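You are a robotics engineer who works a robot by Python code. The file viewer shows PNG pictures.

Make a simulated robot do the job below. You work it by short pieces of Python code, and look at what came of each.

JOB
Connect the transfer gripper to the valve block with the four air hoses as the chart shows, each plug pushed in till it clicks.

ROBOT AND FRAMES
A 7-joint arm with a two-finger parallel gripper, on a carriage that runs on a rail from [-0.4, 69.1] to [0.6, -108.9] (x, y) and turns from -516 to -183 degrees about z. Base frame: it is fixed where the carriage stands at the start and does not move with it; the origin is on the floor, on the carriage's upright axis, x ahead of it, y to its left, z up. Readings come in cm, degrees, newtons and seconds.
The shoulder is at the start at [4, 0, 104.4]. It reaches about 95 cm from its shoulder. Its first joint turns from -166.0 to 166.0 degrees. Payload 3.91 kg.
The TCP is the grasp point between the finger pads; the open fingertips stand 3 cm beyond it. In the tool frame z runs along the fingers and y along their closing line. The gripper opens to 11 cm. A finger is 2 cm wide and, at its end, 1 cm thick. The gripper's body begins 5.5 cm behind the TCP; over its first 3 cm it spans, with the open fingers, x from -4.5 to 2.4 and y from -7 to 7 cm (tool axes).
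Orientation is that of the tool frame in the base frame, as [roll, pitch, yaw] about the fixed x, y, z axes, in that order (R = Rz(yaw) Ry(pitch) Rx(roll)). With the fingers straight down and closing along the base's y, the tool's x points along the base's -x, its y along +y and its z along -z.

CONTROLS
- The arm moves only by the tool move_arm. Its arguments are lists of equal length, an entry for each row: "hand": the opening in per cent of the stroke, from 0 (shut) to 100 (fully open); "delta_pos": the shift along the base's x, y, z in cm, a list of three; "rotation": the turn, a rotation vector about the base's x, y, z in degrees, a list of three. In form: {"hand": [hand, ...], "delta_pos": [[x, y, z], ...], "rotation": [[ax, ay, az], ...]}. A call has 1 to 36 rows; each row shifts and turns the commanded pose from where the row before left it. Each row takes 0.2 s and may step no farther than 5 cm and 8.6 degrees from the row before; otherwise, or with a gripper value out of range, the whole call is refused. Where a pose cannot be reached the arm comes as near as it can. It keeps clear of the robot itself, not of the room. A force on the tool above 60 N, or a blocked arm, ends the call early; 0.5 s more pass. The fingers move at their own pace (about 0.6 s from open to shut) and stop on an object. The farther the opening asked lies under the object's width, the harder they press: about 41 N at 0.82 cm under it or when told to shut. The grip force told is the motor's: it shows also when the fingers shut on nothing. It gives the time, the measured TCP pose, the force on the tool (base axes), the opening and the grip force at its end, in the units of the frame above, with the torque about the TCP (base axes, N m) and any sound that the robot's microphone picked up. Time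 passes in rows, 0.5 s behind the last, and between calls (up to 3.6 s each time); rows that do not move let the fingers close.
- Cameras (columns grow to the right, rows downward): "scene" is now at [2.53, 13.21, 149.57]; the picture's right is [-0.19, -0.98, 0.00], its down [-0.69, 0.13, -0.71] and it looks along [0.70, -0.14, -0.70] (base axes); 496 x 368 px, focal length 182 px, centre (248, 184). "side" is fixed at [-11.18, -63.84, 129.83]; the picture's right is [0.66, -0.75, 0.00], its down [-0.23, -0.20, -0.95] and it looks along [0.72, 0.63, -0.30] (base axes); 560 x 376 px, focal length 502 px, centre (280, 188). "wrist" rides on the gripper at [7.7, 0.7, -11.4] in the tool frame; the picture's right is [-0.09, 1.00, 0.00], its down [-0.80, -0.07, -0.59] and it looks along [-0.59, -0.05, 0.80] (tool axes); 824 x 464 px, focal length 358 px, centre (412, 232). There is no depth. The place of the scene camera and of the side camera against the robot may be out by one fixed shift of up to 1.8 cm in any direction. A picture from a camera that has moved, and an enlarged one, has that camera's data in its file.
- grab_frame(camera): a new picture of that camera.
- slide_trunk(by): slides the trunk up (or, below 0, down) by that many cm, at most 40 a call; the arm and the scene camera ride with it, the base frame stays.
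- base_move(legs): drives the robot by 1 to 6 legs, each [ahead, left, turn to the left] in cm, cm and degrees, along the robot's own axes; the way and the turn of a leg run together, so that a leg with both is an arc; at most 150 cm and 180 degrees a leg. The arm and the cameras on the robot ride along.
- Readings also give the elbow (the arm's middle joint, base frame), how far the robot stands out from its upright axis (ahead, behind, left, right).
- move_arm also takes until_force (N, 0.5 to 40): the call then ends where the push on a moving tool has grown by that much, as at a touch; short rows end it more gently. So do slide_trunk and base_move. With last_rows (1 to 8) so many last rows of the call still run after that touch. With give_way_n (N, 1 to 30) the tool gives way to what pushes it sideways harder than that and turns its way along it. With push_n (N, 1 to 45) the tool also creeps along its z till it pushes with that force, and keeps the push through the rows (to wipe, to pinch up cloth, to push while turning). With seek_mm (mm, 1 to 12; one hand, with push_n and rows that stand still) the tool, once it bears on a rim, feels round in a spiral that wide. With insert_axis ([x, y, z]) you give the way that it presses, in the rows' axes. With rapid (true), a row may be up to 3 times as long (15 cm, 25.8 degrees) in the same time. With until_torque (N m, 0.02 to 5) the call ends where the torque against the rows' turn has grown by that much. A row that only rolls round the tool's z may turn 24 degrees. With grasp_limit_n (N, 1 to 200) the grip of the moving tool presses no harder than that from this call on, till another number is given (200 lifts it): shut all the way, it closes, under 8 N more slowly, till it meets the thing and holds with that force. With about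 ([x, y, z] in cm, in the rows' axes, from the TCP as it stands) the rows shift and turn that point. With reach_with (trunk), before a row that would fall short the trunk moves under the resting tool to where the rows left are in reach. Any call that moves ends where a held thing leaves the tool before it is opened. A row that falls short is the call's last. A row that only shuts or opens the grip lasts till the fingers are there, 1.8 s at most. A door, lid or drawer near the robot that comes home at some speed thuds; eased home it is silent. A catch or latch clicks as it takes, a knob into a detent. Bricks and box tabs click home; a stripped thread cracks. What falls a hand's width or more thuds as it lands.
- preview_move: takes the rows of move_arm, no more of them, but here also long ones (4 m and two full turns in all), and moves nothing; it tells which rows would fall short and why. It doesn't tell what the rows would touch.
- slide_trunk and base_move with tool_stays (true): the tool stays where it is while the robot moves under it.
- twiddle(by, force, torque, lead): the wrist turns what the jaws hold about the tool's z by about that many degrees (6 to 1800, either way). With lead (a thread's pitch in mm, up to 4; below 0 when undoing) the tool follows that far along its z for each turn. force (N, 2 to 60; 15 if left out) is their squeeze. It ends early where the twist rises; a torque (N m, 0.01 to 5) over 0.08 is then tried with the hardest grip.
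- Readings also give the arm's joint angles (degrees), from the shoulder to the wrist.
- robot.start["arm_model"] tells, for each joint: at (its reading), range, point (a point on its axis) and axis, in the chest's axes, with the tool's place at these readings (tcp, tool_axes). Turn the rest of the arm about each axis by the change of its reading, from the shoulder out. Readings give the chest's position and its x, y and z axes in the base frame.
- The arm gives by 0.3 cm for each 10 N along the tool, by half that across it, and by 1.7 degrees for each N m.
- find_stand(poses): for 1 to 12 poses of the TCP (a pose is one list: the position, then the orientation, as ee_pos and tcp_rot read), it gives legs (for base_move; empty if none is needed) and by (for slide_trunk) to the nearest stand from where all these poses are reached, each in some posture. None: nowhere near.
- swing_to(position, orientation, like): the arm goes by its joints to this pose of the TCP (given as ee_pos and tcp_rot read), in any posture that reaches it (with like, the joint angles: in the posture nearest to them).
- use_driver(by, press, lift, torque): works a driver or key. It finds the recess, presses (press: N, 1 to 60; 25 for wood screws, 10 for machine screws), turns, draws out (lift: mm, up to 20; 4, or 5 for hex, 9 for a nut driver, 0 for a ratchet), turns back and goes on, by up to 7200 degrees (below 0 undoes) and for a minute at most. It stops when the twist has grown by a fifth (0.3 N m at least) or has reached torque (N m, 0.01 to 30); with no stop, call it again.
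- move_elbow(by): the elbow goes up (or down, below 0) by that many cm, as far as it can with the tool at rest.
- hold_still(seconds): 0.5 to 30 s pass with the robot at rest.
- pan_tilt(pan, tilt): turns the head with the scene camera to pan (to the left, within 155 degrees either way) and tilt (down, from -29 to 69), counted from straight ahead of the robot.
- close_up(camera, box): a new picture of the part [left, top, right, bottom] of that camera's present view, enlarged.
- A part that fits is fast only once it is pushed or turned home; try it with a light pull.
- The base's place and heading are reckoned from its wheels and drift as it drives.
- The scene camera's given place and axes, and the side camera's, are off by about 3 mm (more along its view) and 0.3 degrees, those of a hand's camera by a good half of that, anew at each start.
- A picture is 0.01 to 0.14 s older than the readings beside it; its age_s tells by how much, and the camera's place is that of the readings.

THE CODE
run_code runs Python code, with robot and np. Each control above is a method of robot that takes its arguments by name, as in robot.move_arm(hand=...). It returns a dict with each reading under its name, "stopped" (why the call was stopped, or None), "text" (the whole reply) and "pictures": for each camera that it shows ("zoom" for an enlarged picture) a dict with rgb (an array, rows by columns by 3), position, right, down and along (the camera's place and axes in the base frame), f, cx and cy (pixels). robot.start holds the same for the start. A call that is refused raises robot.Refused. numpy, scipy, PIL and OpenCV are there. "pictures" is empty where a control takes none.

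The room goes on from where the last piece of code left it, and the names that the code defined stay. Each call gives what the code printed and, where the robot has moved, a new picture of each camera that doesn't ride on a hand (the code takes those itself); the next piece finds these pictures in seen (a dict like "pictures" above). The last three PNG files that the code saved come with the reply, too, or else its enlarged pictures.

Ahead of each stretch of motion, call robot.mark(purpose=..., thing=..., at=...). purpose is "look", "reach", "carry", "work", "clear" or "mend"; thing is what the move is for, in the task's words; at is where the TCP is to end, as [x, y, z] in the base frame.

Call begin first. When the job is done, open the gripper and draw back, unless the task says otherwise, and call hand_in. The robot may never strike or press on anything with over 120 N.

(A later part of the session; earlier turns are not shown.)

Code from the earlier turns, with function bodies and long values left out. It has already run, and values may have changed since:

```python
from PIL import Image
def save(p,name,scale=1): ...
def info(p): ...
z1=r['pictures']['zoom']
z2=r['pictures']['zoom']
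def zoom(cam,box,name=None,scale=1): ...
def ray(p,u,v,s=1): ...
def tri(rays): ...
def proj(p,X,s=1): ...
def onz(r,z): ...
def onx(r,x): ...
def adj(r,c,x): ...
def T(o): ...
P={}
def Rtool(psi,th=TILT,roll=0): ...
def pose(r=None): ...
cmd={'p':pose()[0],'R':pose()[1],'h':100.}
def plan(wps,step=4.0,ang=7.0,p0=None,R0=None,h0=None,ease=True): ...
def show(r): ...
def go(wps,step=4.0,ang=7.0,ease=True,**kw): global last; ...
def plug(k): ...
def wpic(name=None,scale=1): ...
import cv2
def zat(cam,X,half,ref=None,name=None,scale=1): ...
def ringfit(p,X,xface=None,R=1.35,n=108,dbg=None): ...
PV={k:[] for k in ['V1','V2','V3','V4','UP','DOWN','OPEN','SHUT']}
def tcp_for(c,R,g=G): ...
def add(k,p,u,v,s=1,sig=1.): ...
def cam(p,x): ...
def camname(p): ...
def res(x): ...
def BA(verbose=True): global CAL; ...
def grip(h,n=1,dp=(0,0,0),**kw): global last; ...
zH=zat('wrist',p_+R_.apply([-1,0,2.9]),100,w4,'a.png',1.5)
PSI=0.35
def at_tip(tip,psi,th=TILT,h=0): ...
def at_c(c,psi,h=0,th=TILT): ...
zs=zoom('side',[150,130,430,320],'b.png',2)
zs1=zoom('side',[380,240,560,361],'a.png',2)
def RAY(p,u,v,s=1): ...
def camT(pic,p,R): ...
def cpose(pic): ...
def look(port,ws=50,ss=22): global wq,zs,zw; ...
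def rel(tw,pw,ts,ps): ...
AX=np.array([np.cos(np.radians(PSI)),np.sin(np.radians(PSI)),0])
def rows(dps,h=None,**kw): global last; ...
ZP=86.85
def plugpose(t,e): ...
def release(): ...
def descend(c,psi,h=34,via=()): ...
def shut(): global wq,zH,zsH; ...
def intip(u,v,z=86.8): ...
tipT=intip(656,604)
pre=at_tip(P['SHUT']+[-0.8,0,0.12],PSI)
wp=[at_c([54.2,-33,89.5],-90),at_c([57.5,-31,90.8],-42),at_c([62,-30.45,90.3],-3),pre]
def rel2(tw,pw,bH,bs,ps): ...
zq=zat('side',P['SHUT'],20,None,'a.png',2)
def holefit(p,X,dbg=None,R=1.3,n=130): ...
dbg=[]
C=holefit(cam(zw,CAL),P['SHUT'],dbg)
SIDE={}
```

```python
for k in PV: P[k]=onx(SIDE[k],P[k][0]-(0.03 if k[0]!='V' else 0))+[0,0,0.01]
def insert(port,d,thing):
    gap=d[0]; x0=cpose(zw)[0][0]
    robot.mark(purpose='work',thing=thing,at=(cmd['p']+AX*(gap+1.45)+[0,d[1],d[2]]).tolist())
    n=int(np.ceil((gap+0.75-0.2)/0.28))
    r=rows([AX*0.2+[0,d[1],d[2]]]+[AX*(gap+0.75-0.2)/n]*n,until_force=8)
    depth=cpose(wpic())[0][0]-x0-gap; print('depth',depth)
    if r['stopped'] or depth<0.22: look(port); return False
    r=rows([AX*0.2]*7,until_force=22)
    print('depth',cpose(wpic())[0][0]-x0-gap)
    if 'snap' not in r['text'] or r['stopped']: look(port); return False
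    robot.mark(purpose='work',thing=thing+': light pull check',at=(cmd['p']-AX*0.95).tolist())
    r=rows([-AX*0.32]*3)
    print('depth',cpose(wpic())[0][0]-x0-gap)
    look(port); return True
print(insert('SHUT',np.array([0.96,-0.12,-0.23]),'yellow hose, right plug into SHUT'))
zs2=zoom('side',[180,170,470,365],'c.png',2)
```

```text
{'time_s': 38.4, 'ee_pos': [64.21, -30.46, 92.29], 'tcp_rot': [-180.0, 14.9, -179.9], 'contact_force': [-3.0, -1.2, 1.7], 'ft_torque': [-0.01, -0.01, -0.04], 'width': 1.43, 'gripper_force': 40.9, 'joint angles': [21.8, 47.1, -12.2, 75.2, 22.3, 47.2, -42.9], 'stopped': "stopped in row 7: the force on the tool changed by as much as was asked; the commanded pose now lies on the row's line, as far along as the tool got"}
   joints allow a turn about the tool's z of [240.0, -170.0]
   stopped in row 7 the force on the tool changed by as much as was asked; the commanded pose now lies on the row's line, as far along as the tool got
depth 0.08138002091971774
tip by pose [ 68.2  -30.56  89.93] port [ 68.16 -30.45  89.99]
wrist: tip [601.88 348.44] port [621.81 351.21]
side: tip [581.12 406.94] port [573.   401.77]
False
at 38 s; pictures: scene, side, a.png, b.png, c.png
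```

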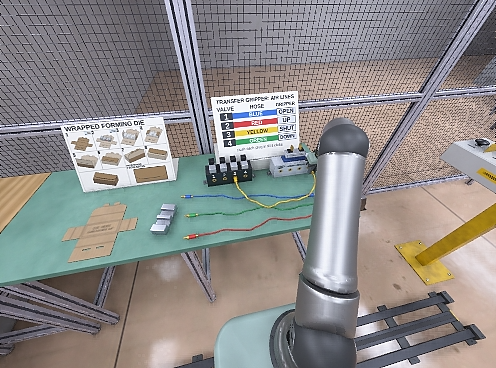

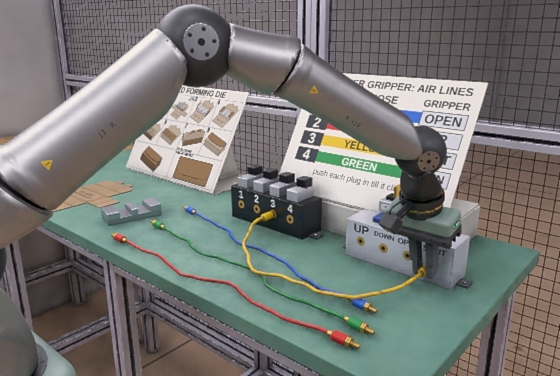

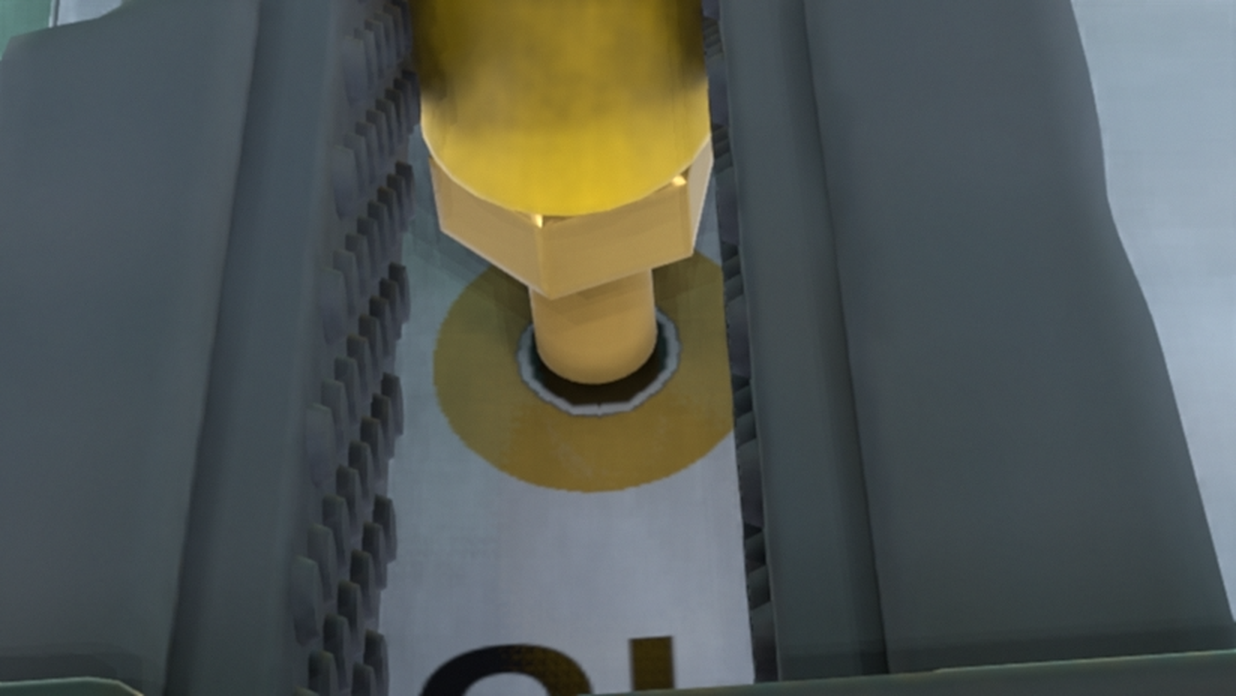

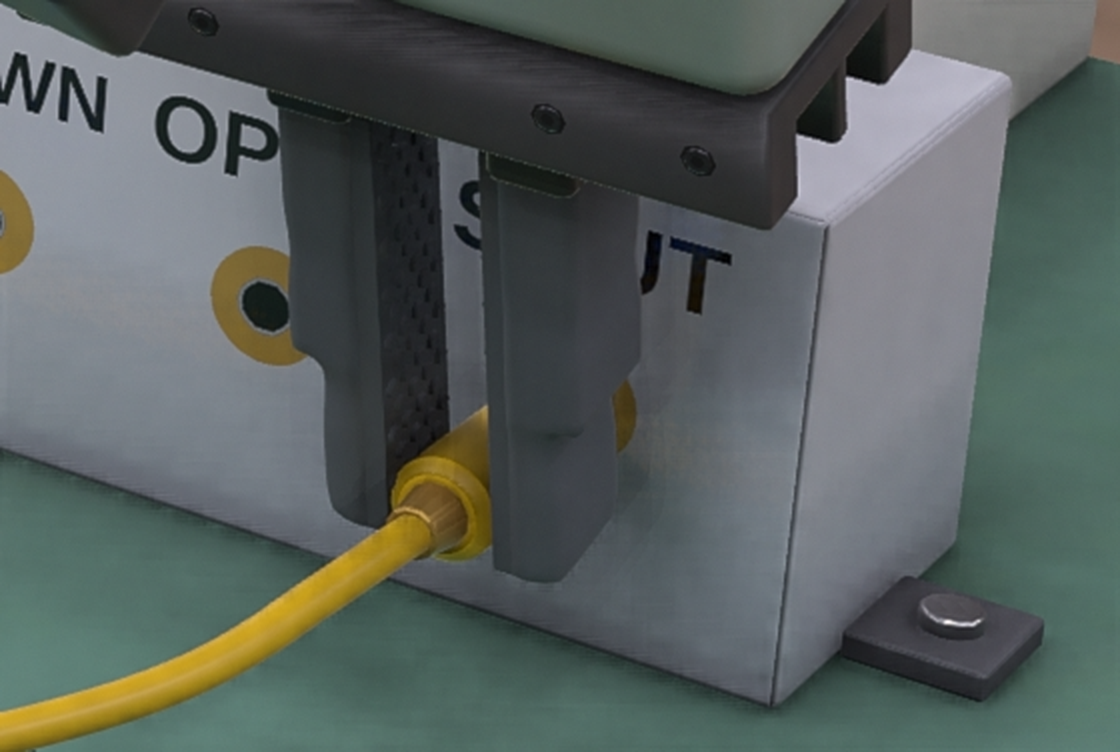

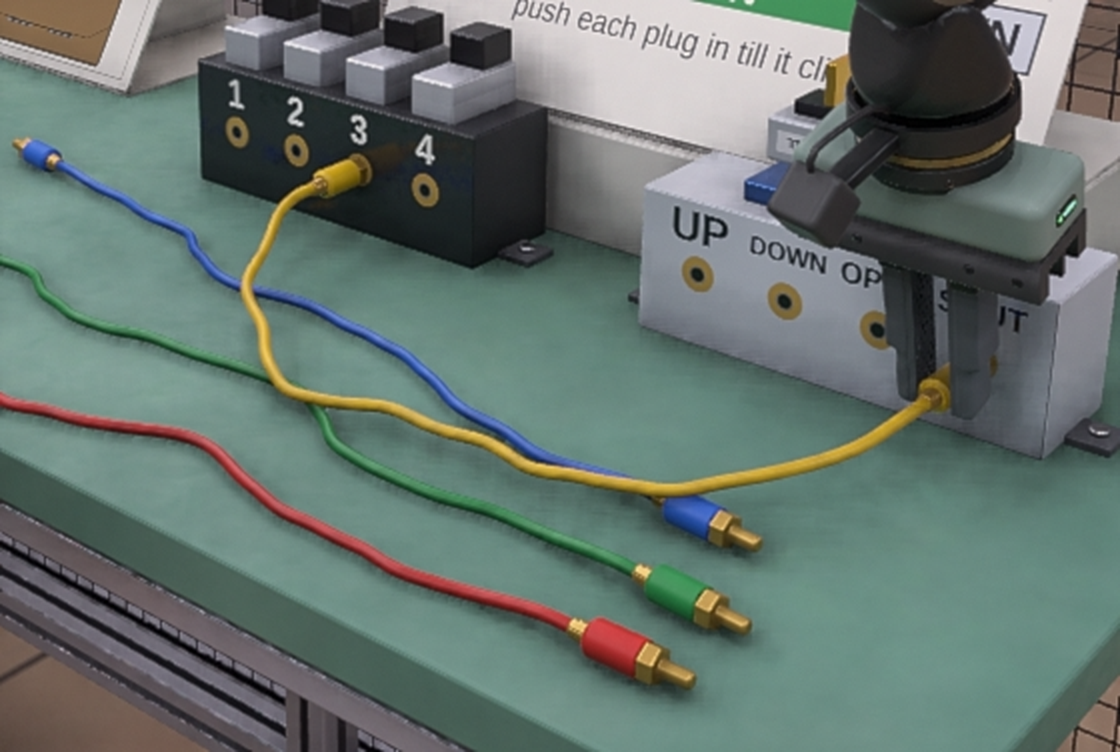

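```python
print(cmd['p'],cpose(zw)[0]); x0=cpose(zw)[0][0]-0.1
cmd['p'][0]=cpose(zw)[0][0]+0.12
r=rows([np.array([0,0,0.14])]+[AX*0.2]*3,until_force=9)
print('depth',cpose(wpic())[0][0]-x0); look('SHUT')
```

```text
[ 65.02 -30.6   92.21] [ 64.12 -30.61  92.25]
{'time_s': 39.6, 'ee_pos': [64.76, -30.55, 92.48], 'tcp_rot': [180.0, 14.8, -179.7], 'contact_force': [-5.2, 2.2, 3.0], 'ft_torque': [0.07, 0.03, 0.05], 'width': 1.43, 'gripper_force': 41.5, 'joint angles': [21.8, 48.0, -12.2, 73.3, 22.1, 48.3, -42.5], 'stopped': None}
   joints allow a turn about the tool's z of [230.0, -170.0]
depth 0.7073908843105414
tip by pose [ 68.8  -30.49  90.11] port [ 68.16 -30.45  89.99]
wrist: tip [619.66 392.82] port [619.5  304.99]
side: tip [595.69 392.85] port [573.   413.77]
at 40 s; pictures: scene, side, a.png, b.png
```

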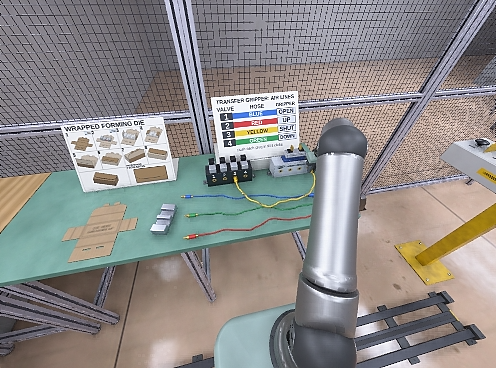

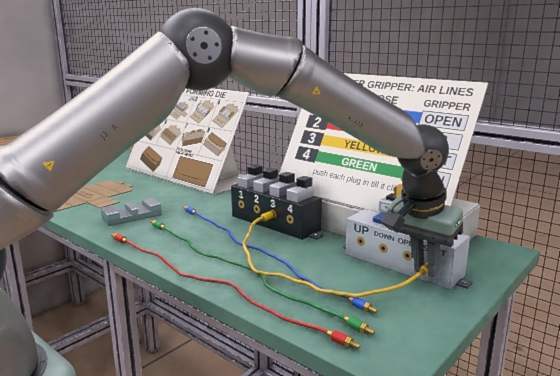

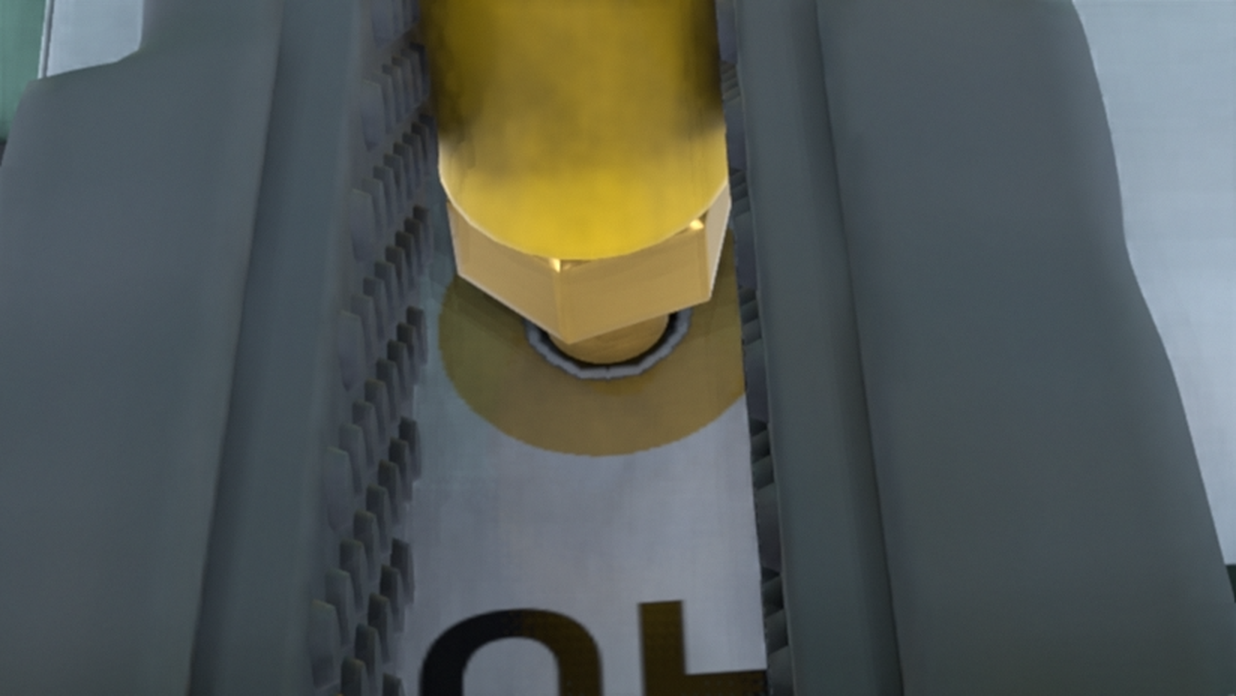

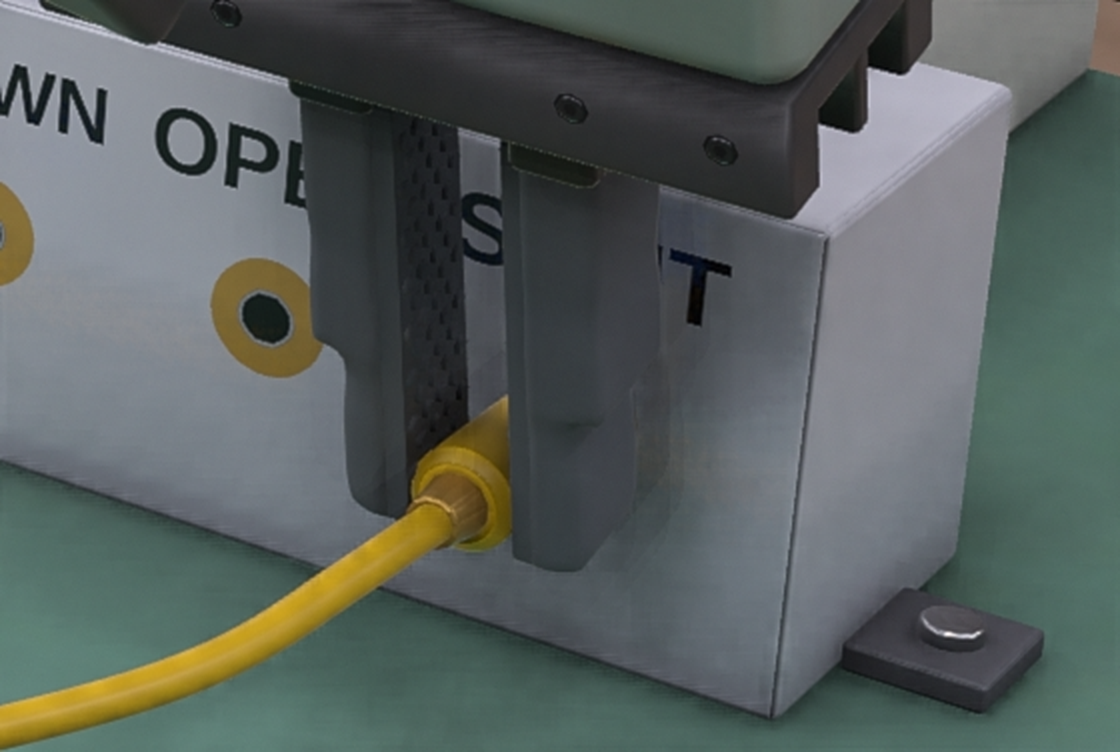

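```python
def home(port,thing,n,side=(0,0,0),pull=0.95):
    robot.mark(purpose='work',thing=thing,at=(cmd['p']+AX*(0.2*n-0.6)).tolist())
    r=rows([AX*0.2+np.array(side)]+[AX*0.2]*(n-1),until_force=22)
    print('tip depth',(lambda pr:(pr[0]+pr[1].apply(tipT))[0]-P[port][0])(cpose(wpic())))
    if 'snap' not in r['text'] or r['stopped']: look(port); return False
    back=-r['contact_force'][0]*0.038+0.22
    robot.mark(purpose='work',thing=thing+': light pull check',at=(cmd['p']-AX*back).tolist())
    r=rows([-AX*back/3]*3)
    look(port); return True
print(home('SHUT','yellow hose, right plug into SHUT',7,(0,0.05,0.08)))
zs2=zoom('side',[180,170,470,365],'c.png',2)
```

```text
{'time_s': 41.2, 'ee_pos': [65.53, -30.56, 92.46], 'tcp_rot': [179.7, 13.9, -179.7], 'contact_force': [-24.7, 3.4, 2.0], 'ft_torque': [0.09, 0.27, 0.08], 'width': 1.43, 'gripper_force': 41.0, 'joint angles': [21.4, 49.6, -12.6, 70.0, 21.4, 50.8, -41.1], 'stopped': None}
   joints allow a turn about the tool's z of [230.0, -170.0]
   heard snap
tip depth 1.3501111149018215
{'time_s': 42.1, 'ee_pos': [65.35, -30.49, 92.27], 'tcp_rot': [-179.9, 15.2, -179.6], 'contact_force': [3.3, -0.9, 2.5], 'ft_torque': [-0.02, -0.14, -0.05], 'width': 1.43, 'gripper_force': 41.2, 'joint angles': [21.6, 48.5, -12.1, 72.4, 22.1, 48.1, -42.0], 'stopped': None}
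   joints allow a turn about the tool's z of [230.0, -170.0]
tip by pose [ 69.49 -30.48  90.21] port [ 68.16 -30.45  89.99]
wrist: tip [619.51 436.96] port [607.66 256.72]
side: tip [603.52 382.94] port [561.   425.57]
True
at 42 s; pictures: scene, side, a.png, b.png, c.png
```

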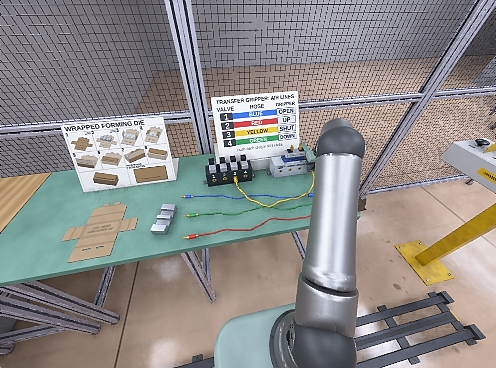

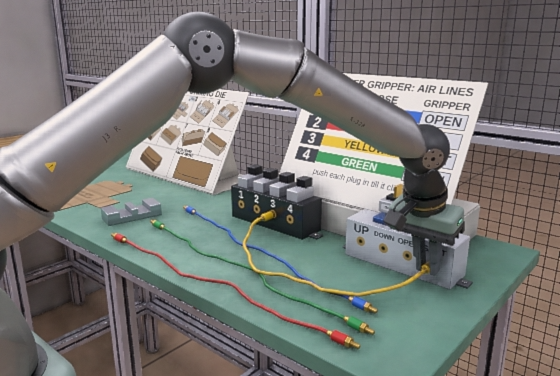

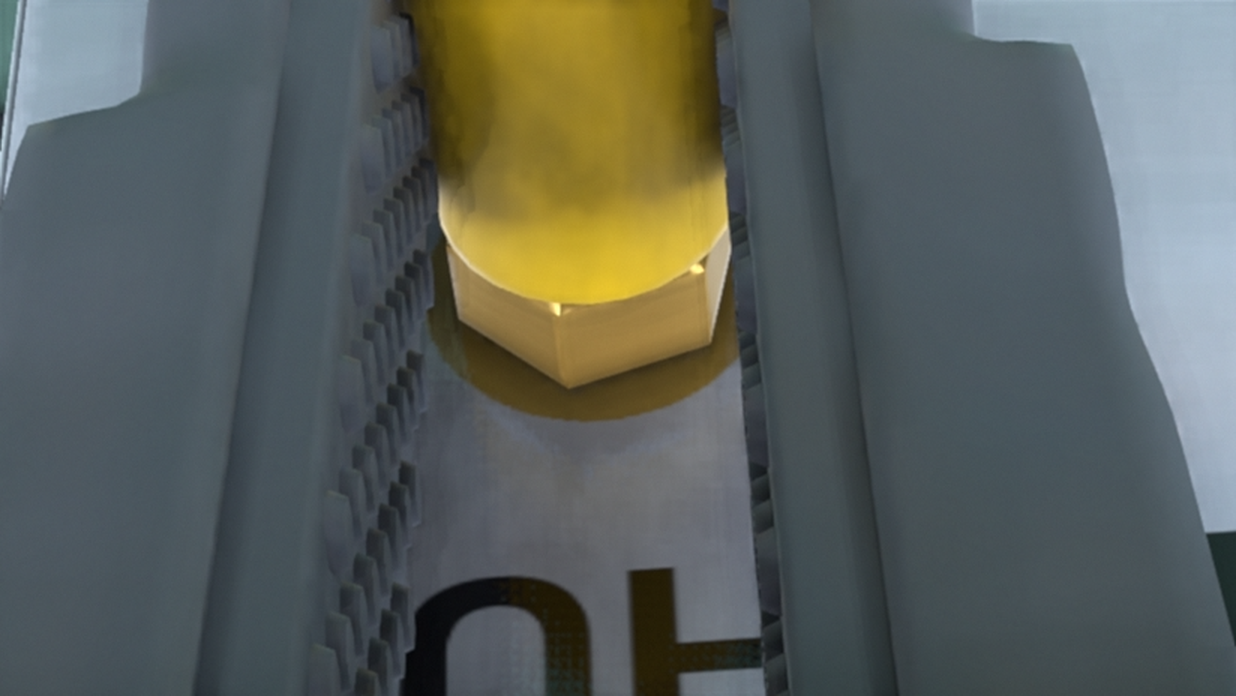

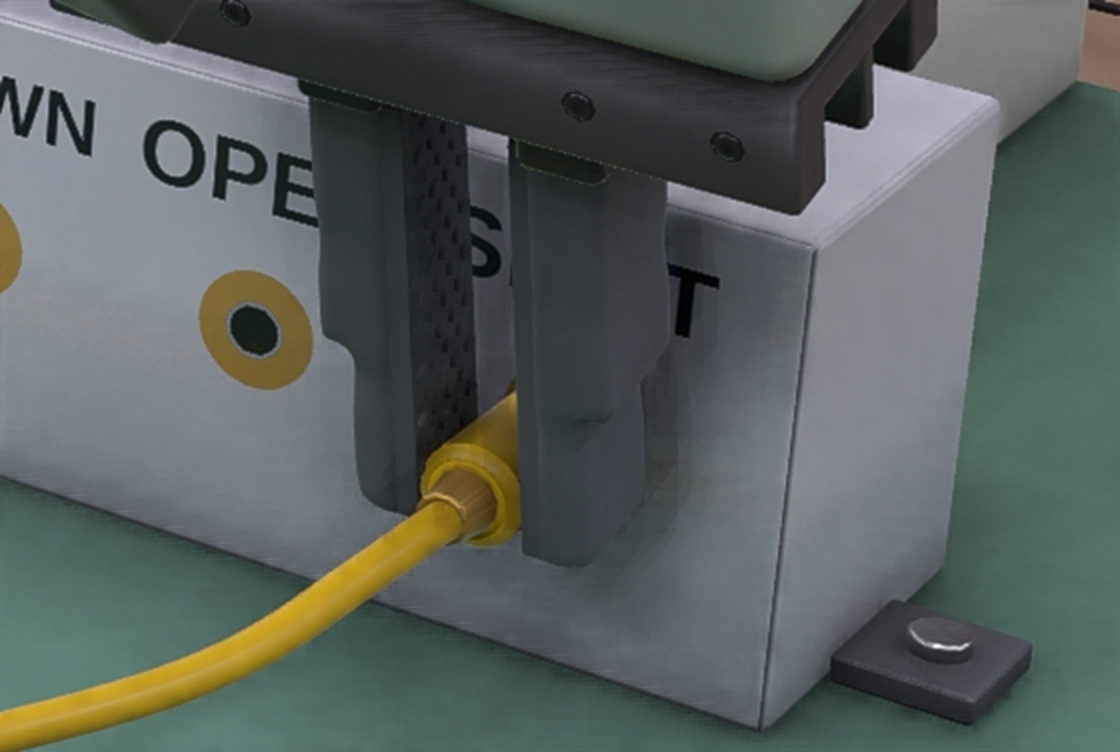

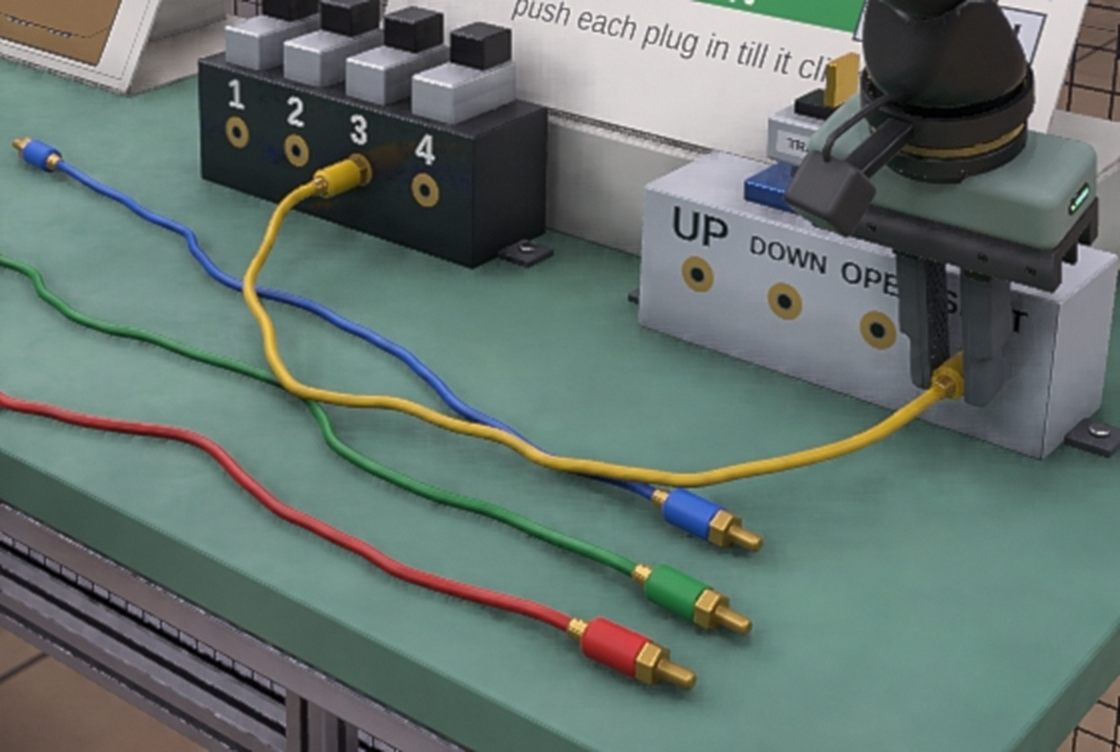

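```python
r=rows([-AX*0.18])
print('tip depth',(lambda pr:(pr[0]+pr[1].apply(tipT))[0]-P['SHUT'][0])(cpose(wpic('c.png',1.5))))
zc=zoom('scene',[255,165,330,221],'a.png',2)
zsr=zoom('side',[300,255,430,342],'b.png',2)
```

```text
{'time_s': 42.4, 'ee_pos': [65.34, -30.48, 92.26], 'tcp_rot': [-179.8, 15.5, -179.8], 'contact_force': [10.3, -2.4, 1.0], 'ft_torque': [-0.12, -0.29, -0.15], 'width': 1.43, 'gripper_force': 40.8, 'joint angles': [21.6, 48.3, -12.0, 72.8, 22.2, 47.7, -42.1], 'stopped': None}
   joints allow a turn about the tool's z of [230.0, -170.0]
tip depth 1.397550716182252
at 42 s; pictures: scene, side, c.png, a.png, b.png
```

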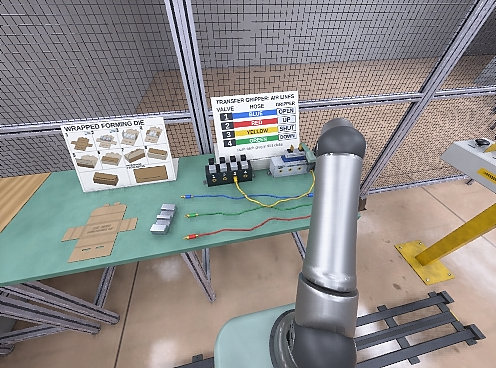

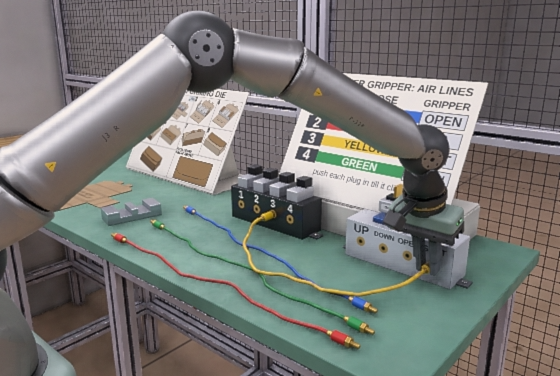

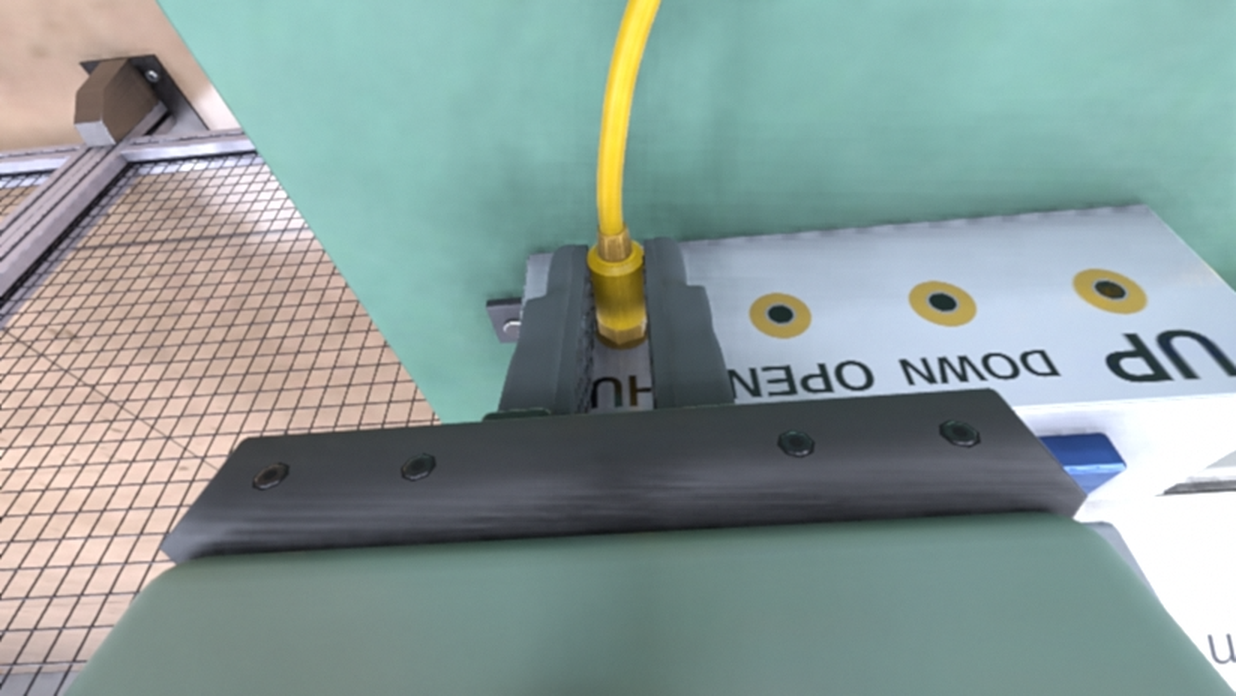

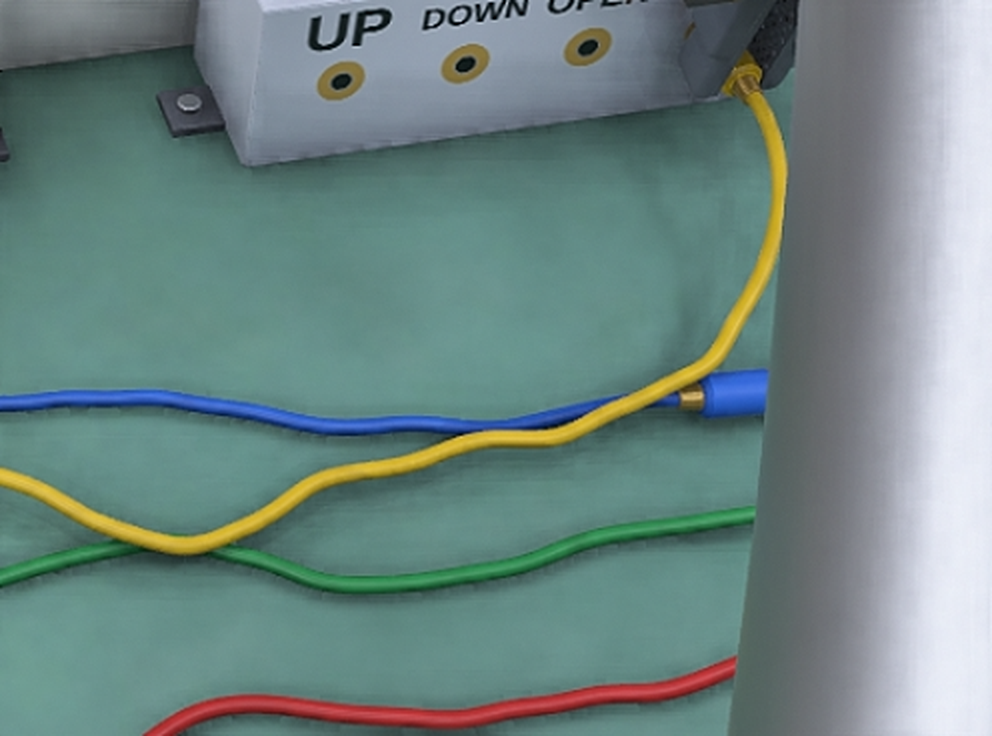

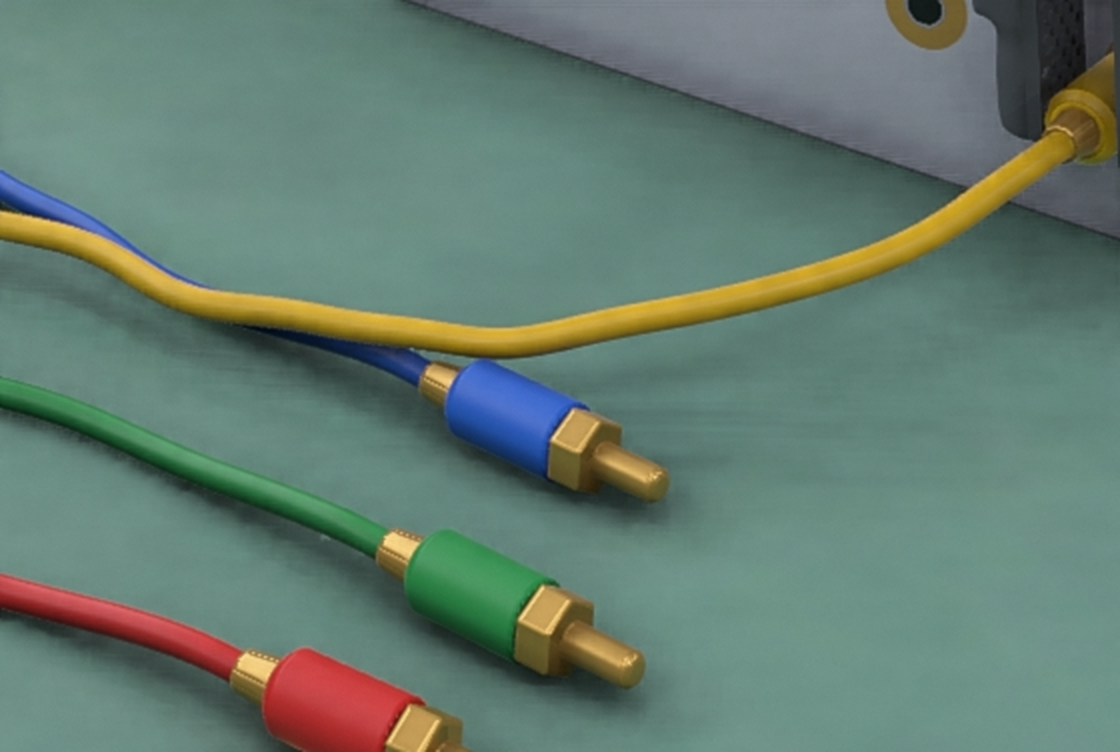

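```python
def curve3d(pa,A,sa,pb,B,sb):
    B=np.array(B,float); ss=np.vstack([np.linspace(B[i],B[i+1],25) for i in range(len(B)-1)])
    rb=[RAY(pb,*s,sb) for s in ss]; out=[]
    for uv in A:
        ra=RAY(pa,*uv,sa); c=[tri([ra,r]) for r in rb]
        c=[(np.linalg.norm(np.cross(x-ra[0],ra[1])),x) for x,_ in c if 85.5<x[2]<97]
        if c: b=min(c,key=lambda a:a[0]); out.append(b[1]); print(uv,b[1],round(b[0],2))
    return out
Y=curve3d(zc,[(752,95),(772,140),(779,190),(768,255),(742,310),(712,360),(670,383),(610,412),(560,436),(480,440),(410,462)],2,zsr,[(1062,140),(1000,185),(910,246),(800,283),(650,316),(520,342),(440,337),(330,320),(200,303),(100,250),(0,222)],2)
print(onz(RAY(zsr,660,484,2),86.85),onz(RAY(zsr,430,381,2),86.85))
print(onz(RAY(zsr,634,669,2),86.85),onz(RAY(zsr,388,548,2),86.85))
```

```text
(752, 95) [ 64.24 -30.43  90.  ] 0.01
(772, 140) [ 61.97 -30.22  89.8 ] 0.02
(779, 190) [ 59.86 -29.63  89.26] 0.02
(768, 255) [ 57.26 -28.09  88.78] 0.02
(742, 310) [ 55.24 -26.25  88.32] 0.01
(712, 360) [ 53.59 -24.47  87.88] 0.0
(670, 383) [ 53.03 -22.71  87.65] 0.01
(610, 412) [ 52.34 -20.25  87.43] 0.01
(560, 436) [ 51.65 -18.14  87.43] 0.0
(480, 440) [ 52.14 -15.47  87.28] 0.0
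(410, 462) [ 52.17 -13.06  86.85] 0.14
[ 52.59 -28.5   86.85] [ 52.9  -23.24  86.85]
[ 47.14 -31.23  86.85] [ 47.5  -25.93  86.85]
at 42 s; pictures: none, as the robot has not moved
```

```python
t=onz(RAY(zsr,660,484,2),ZP); e=onz(RAY(zsr,430,381,2),ZP); c,psi=plugpose(t,e); print(c,psi)
def release(h=28):
    robot.mark(purpose='clear',thing='seated plug',at=(cmd['p']+[-0.8,0,4.5]).tolist())
    return rows([AX*0.3,[0,0,0]],h=[0,h])
r=release(); print(cmd['p'],cpose(wpic())[0])
p0=cmd['p'].copy()
dv=np.array([np.cos(np.radians(psi)),np.sin(np.radians(psi)),0])
hov=at_c(c+dv*3+[0,0,4],psi,26)
wp=[(p0+[-1.4,0,3.8],Rtool(-2),27),at_c([57.5,-30,94.5],-48,26),hov]
print(robot.preview_move(**plan(wp))['text'])
robot.mark(purpose='reach',thing='blue hose, right plug',at=at_c(c,psi)[0].tolist())
r=go(wp,step=2.5,ang=7.3)
wq=wpic('a.png',1.5); zp=zat('wrist',c,140,wq,'b.png',1.5)
print(proj(cam(zp,CAL),t,1.5),proj(cam(zp,CAL),e,1.5),cpose(wq)[0]-cmd['p'])
zsr=zoom('side',[300,255,430,342],'c.png',2)
```

```text
[ 52.77 -25.32  86.85] -93.35388276421942
{'time_s': 43.1, 'ee_pos': [65.12, -30.44, 92.39], 'tcp_rot': [179.9, 15.2, -179.9], 'contact_force': [0.5, 0.8, -0.3], 'ft_torque': [0.02, 0.01, 0.02], 'width': 3.03, 'gripper_force': 0.1, 'joint angles': [21.6, 48.4, -12.1, 72.8, 22.0, 47.9, -41.9], 'stopped': None}
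   joints allow a turn about the tool's z of [230.0, -170.0]
[ 65.21 -30.54  92.43] [ 65.2  -30.45  92.26]
every row is in reach
rows 15 err [-0.15  0.1  -0.01] [-0.01 -0.1  -0.12]
{'time_s': 46.6, 'ee_pos': [52.49, -27.54, 93.35], 'tcp_rot': [179.9, 15.0, 86.5], 'contact_force': [0.0, -0.1, -0.5], 'ft_torque': [0.05, 0.03, 0.02], 'width': 2.9, 'gripper_force': 0.0, 'joint angles': [-9.3, 43.3, -48.4, 97.8, 24.4, 45.8, 48.8], 'stopped': None}
   joints allow a turn about the tool's z of [150.0, -280.0]
[643.05 582.6 ] [591.9   93.23] [-0.1   0.02 -0.  ]
at 47 s; pictures: scene, side, a.png, b.png, c.png
```

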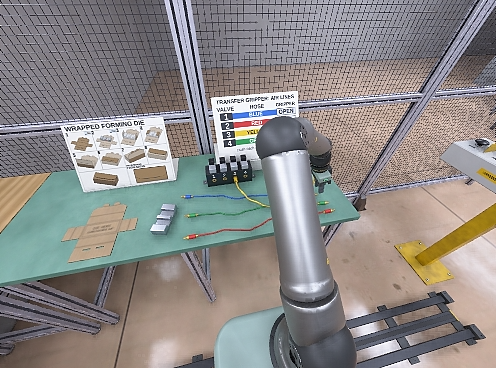

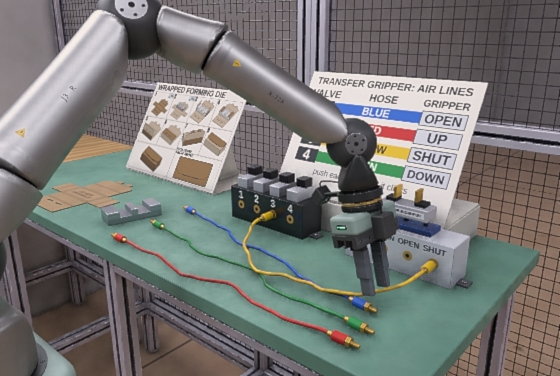

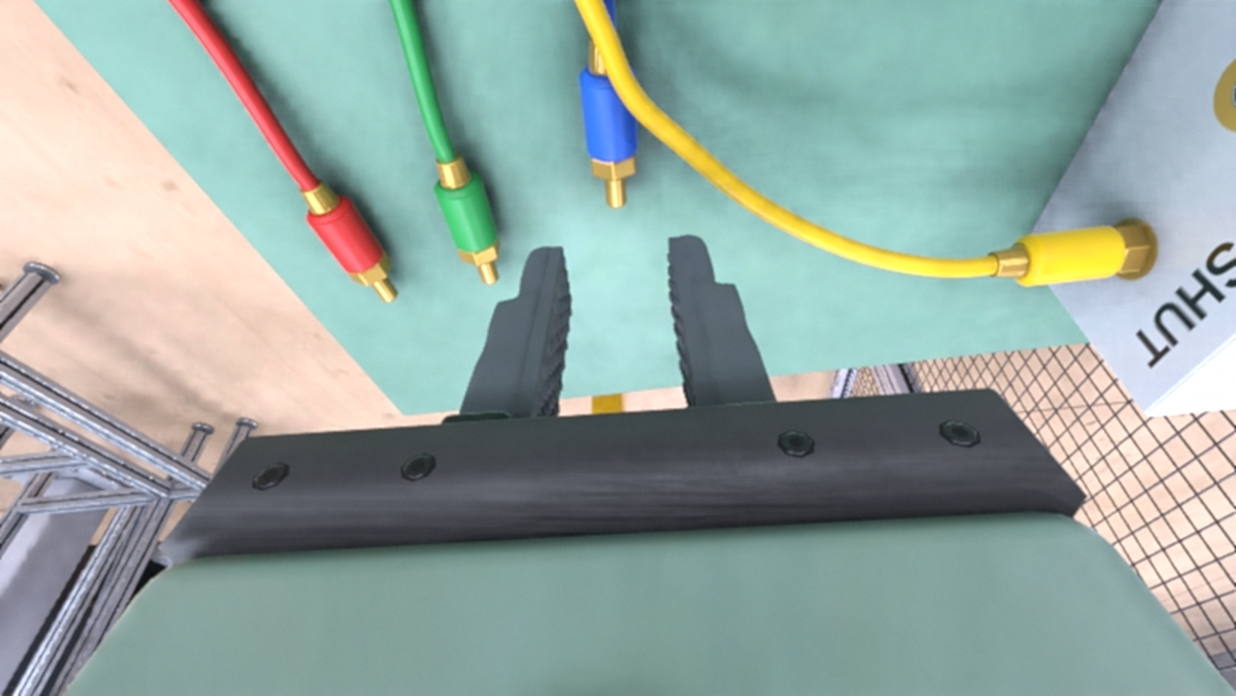

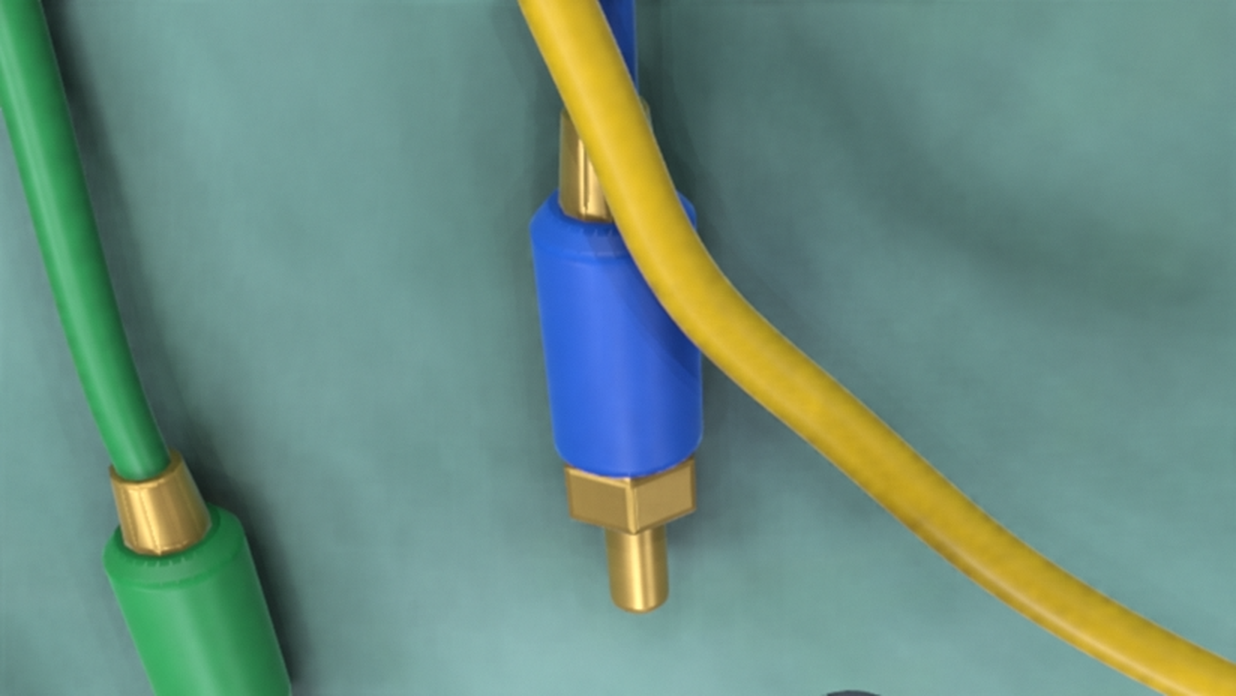

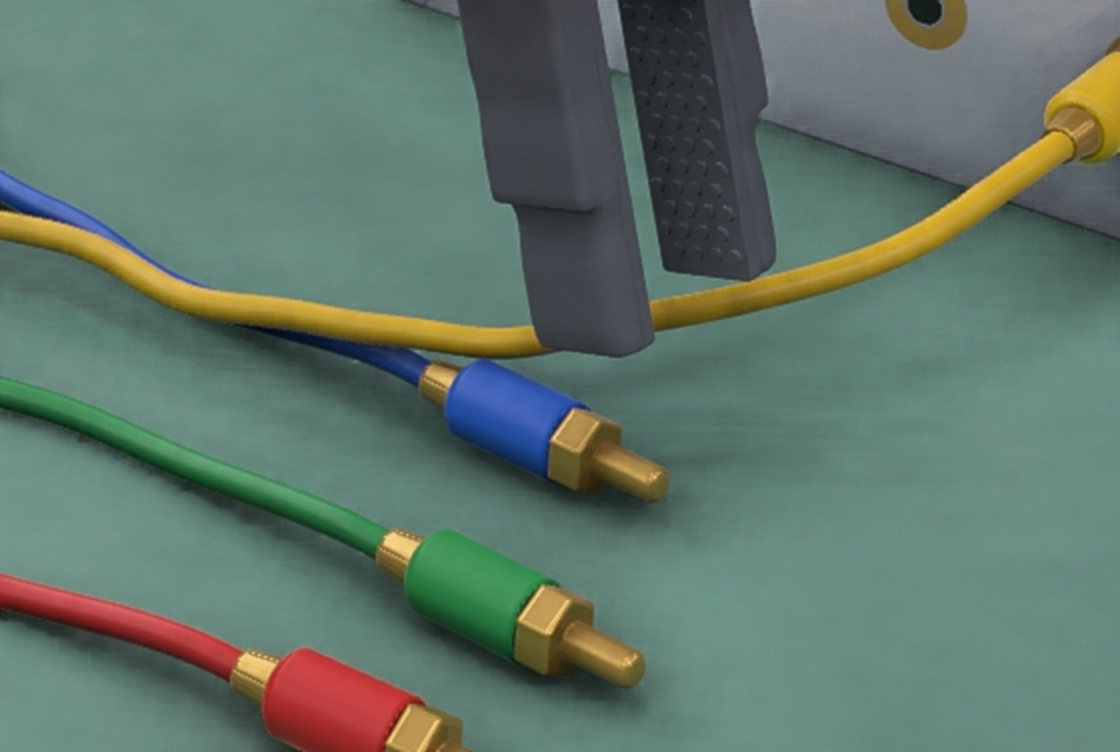

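```python
t=onz(RAY(zp,640,596,1.5),86.8); e=onz(RAY(zp,603,108,1.5),86.8); c,psi=plugpose(t,e); print(t,e,c,psi)
dv=np.array([np.cos(np.radians(psi)),np.sin(np.radians(psi)),0])
r=descend(c+dv*0.05,psi,26,via=[at_c(c+dv*3.0+[0,0,1.0],psi,26),at_c(c+dv*2.2+[0,0,0.15],psi,26)])
wq=wpic('a.png',1.5); zp=zoom('wrist',[312,117,512,230],'b.png',1.5); print(cpose(wq)[0]-cmd['p'])
zsr=zoom('side',[300,255,430,342],'c.png',2)
```

```text
[ 52.52 -28.71  86.8 ] [ 52.97 -23.4   86.8 ] [ 52.79 -25.51  86.85] -94.84496688779083
rows 7 err [-0.09  0.22 -0.08] [-0.11 -0.09 -0.03]
{'time_s': 49.6, 'ee_pos': [52.76, -24.67, 89.26], 'tcp_rot': [179.9, 15.1, 85.1], 'contact_force': [-0.6, -0.9, 0.1], 'ft_torque': [-0.03, 0.03, -0.01], 'width': 2.9, 'gripper_force': 0.0, 'joint angles': [-11.6, 46.1, -46.5, 100.6, 26.5, 41.6, 52.2], 'stopped': None}
   joints allow a turn about the tool's z of [150.0, -290.0]
[-0.07  0.01 -0.26]
at 50 s; pictures: scene, side, a.png, b.png, c.png
```

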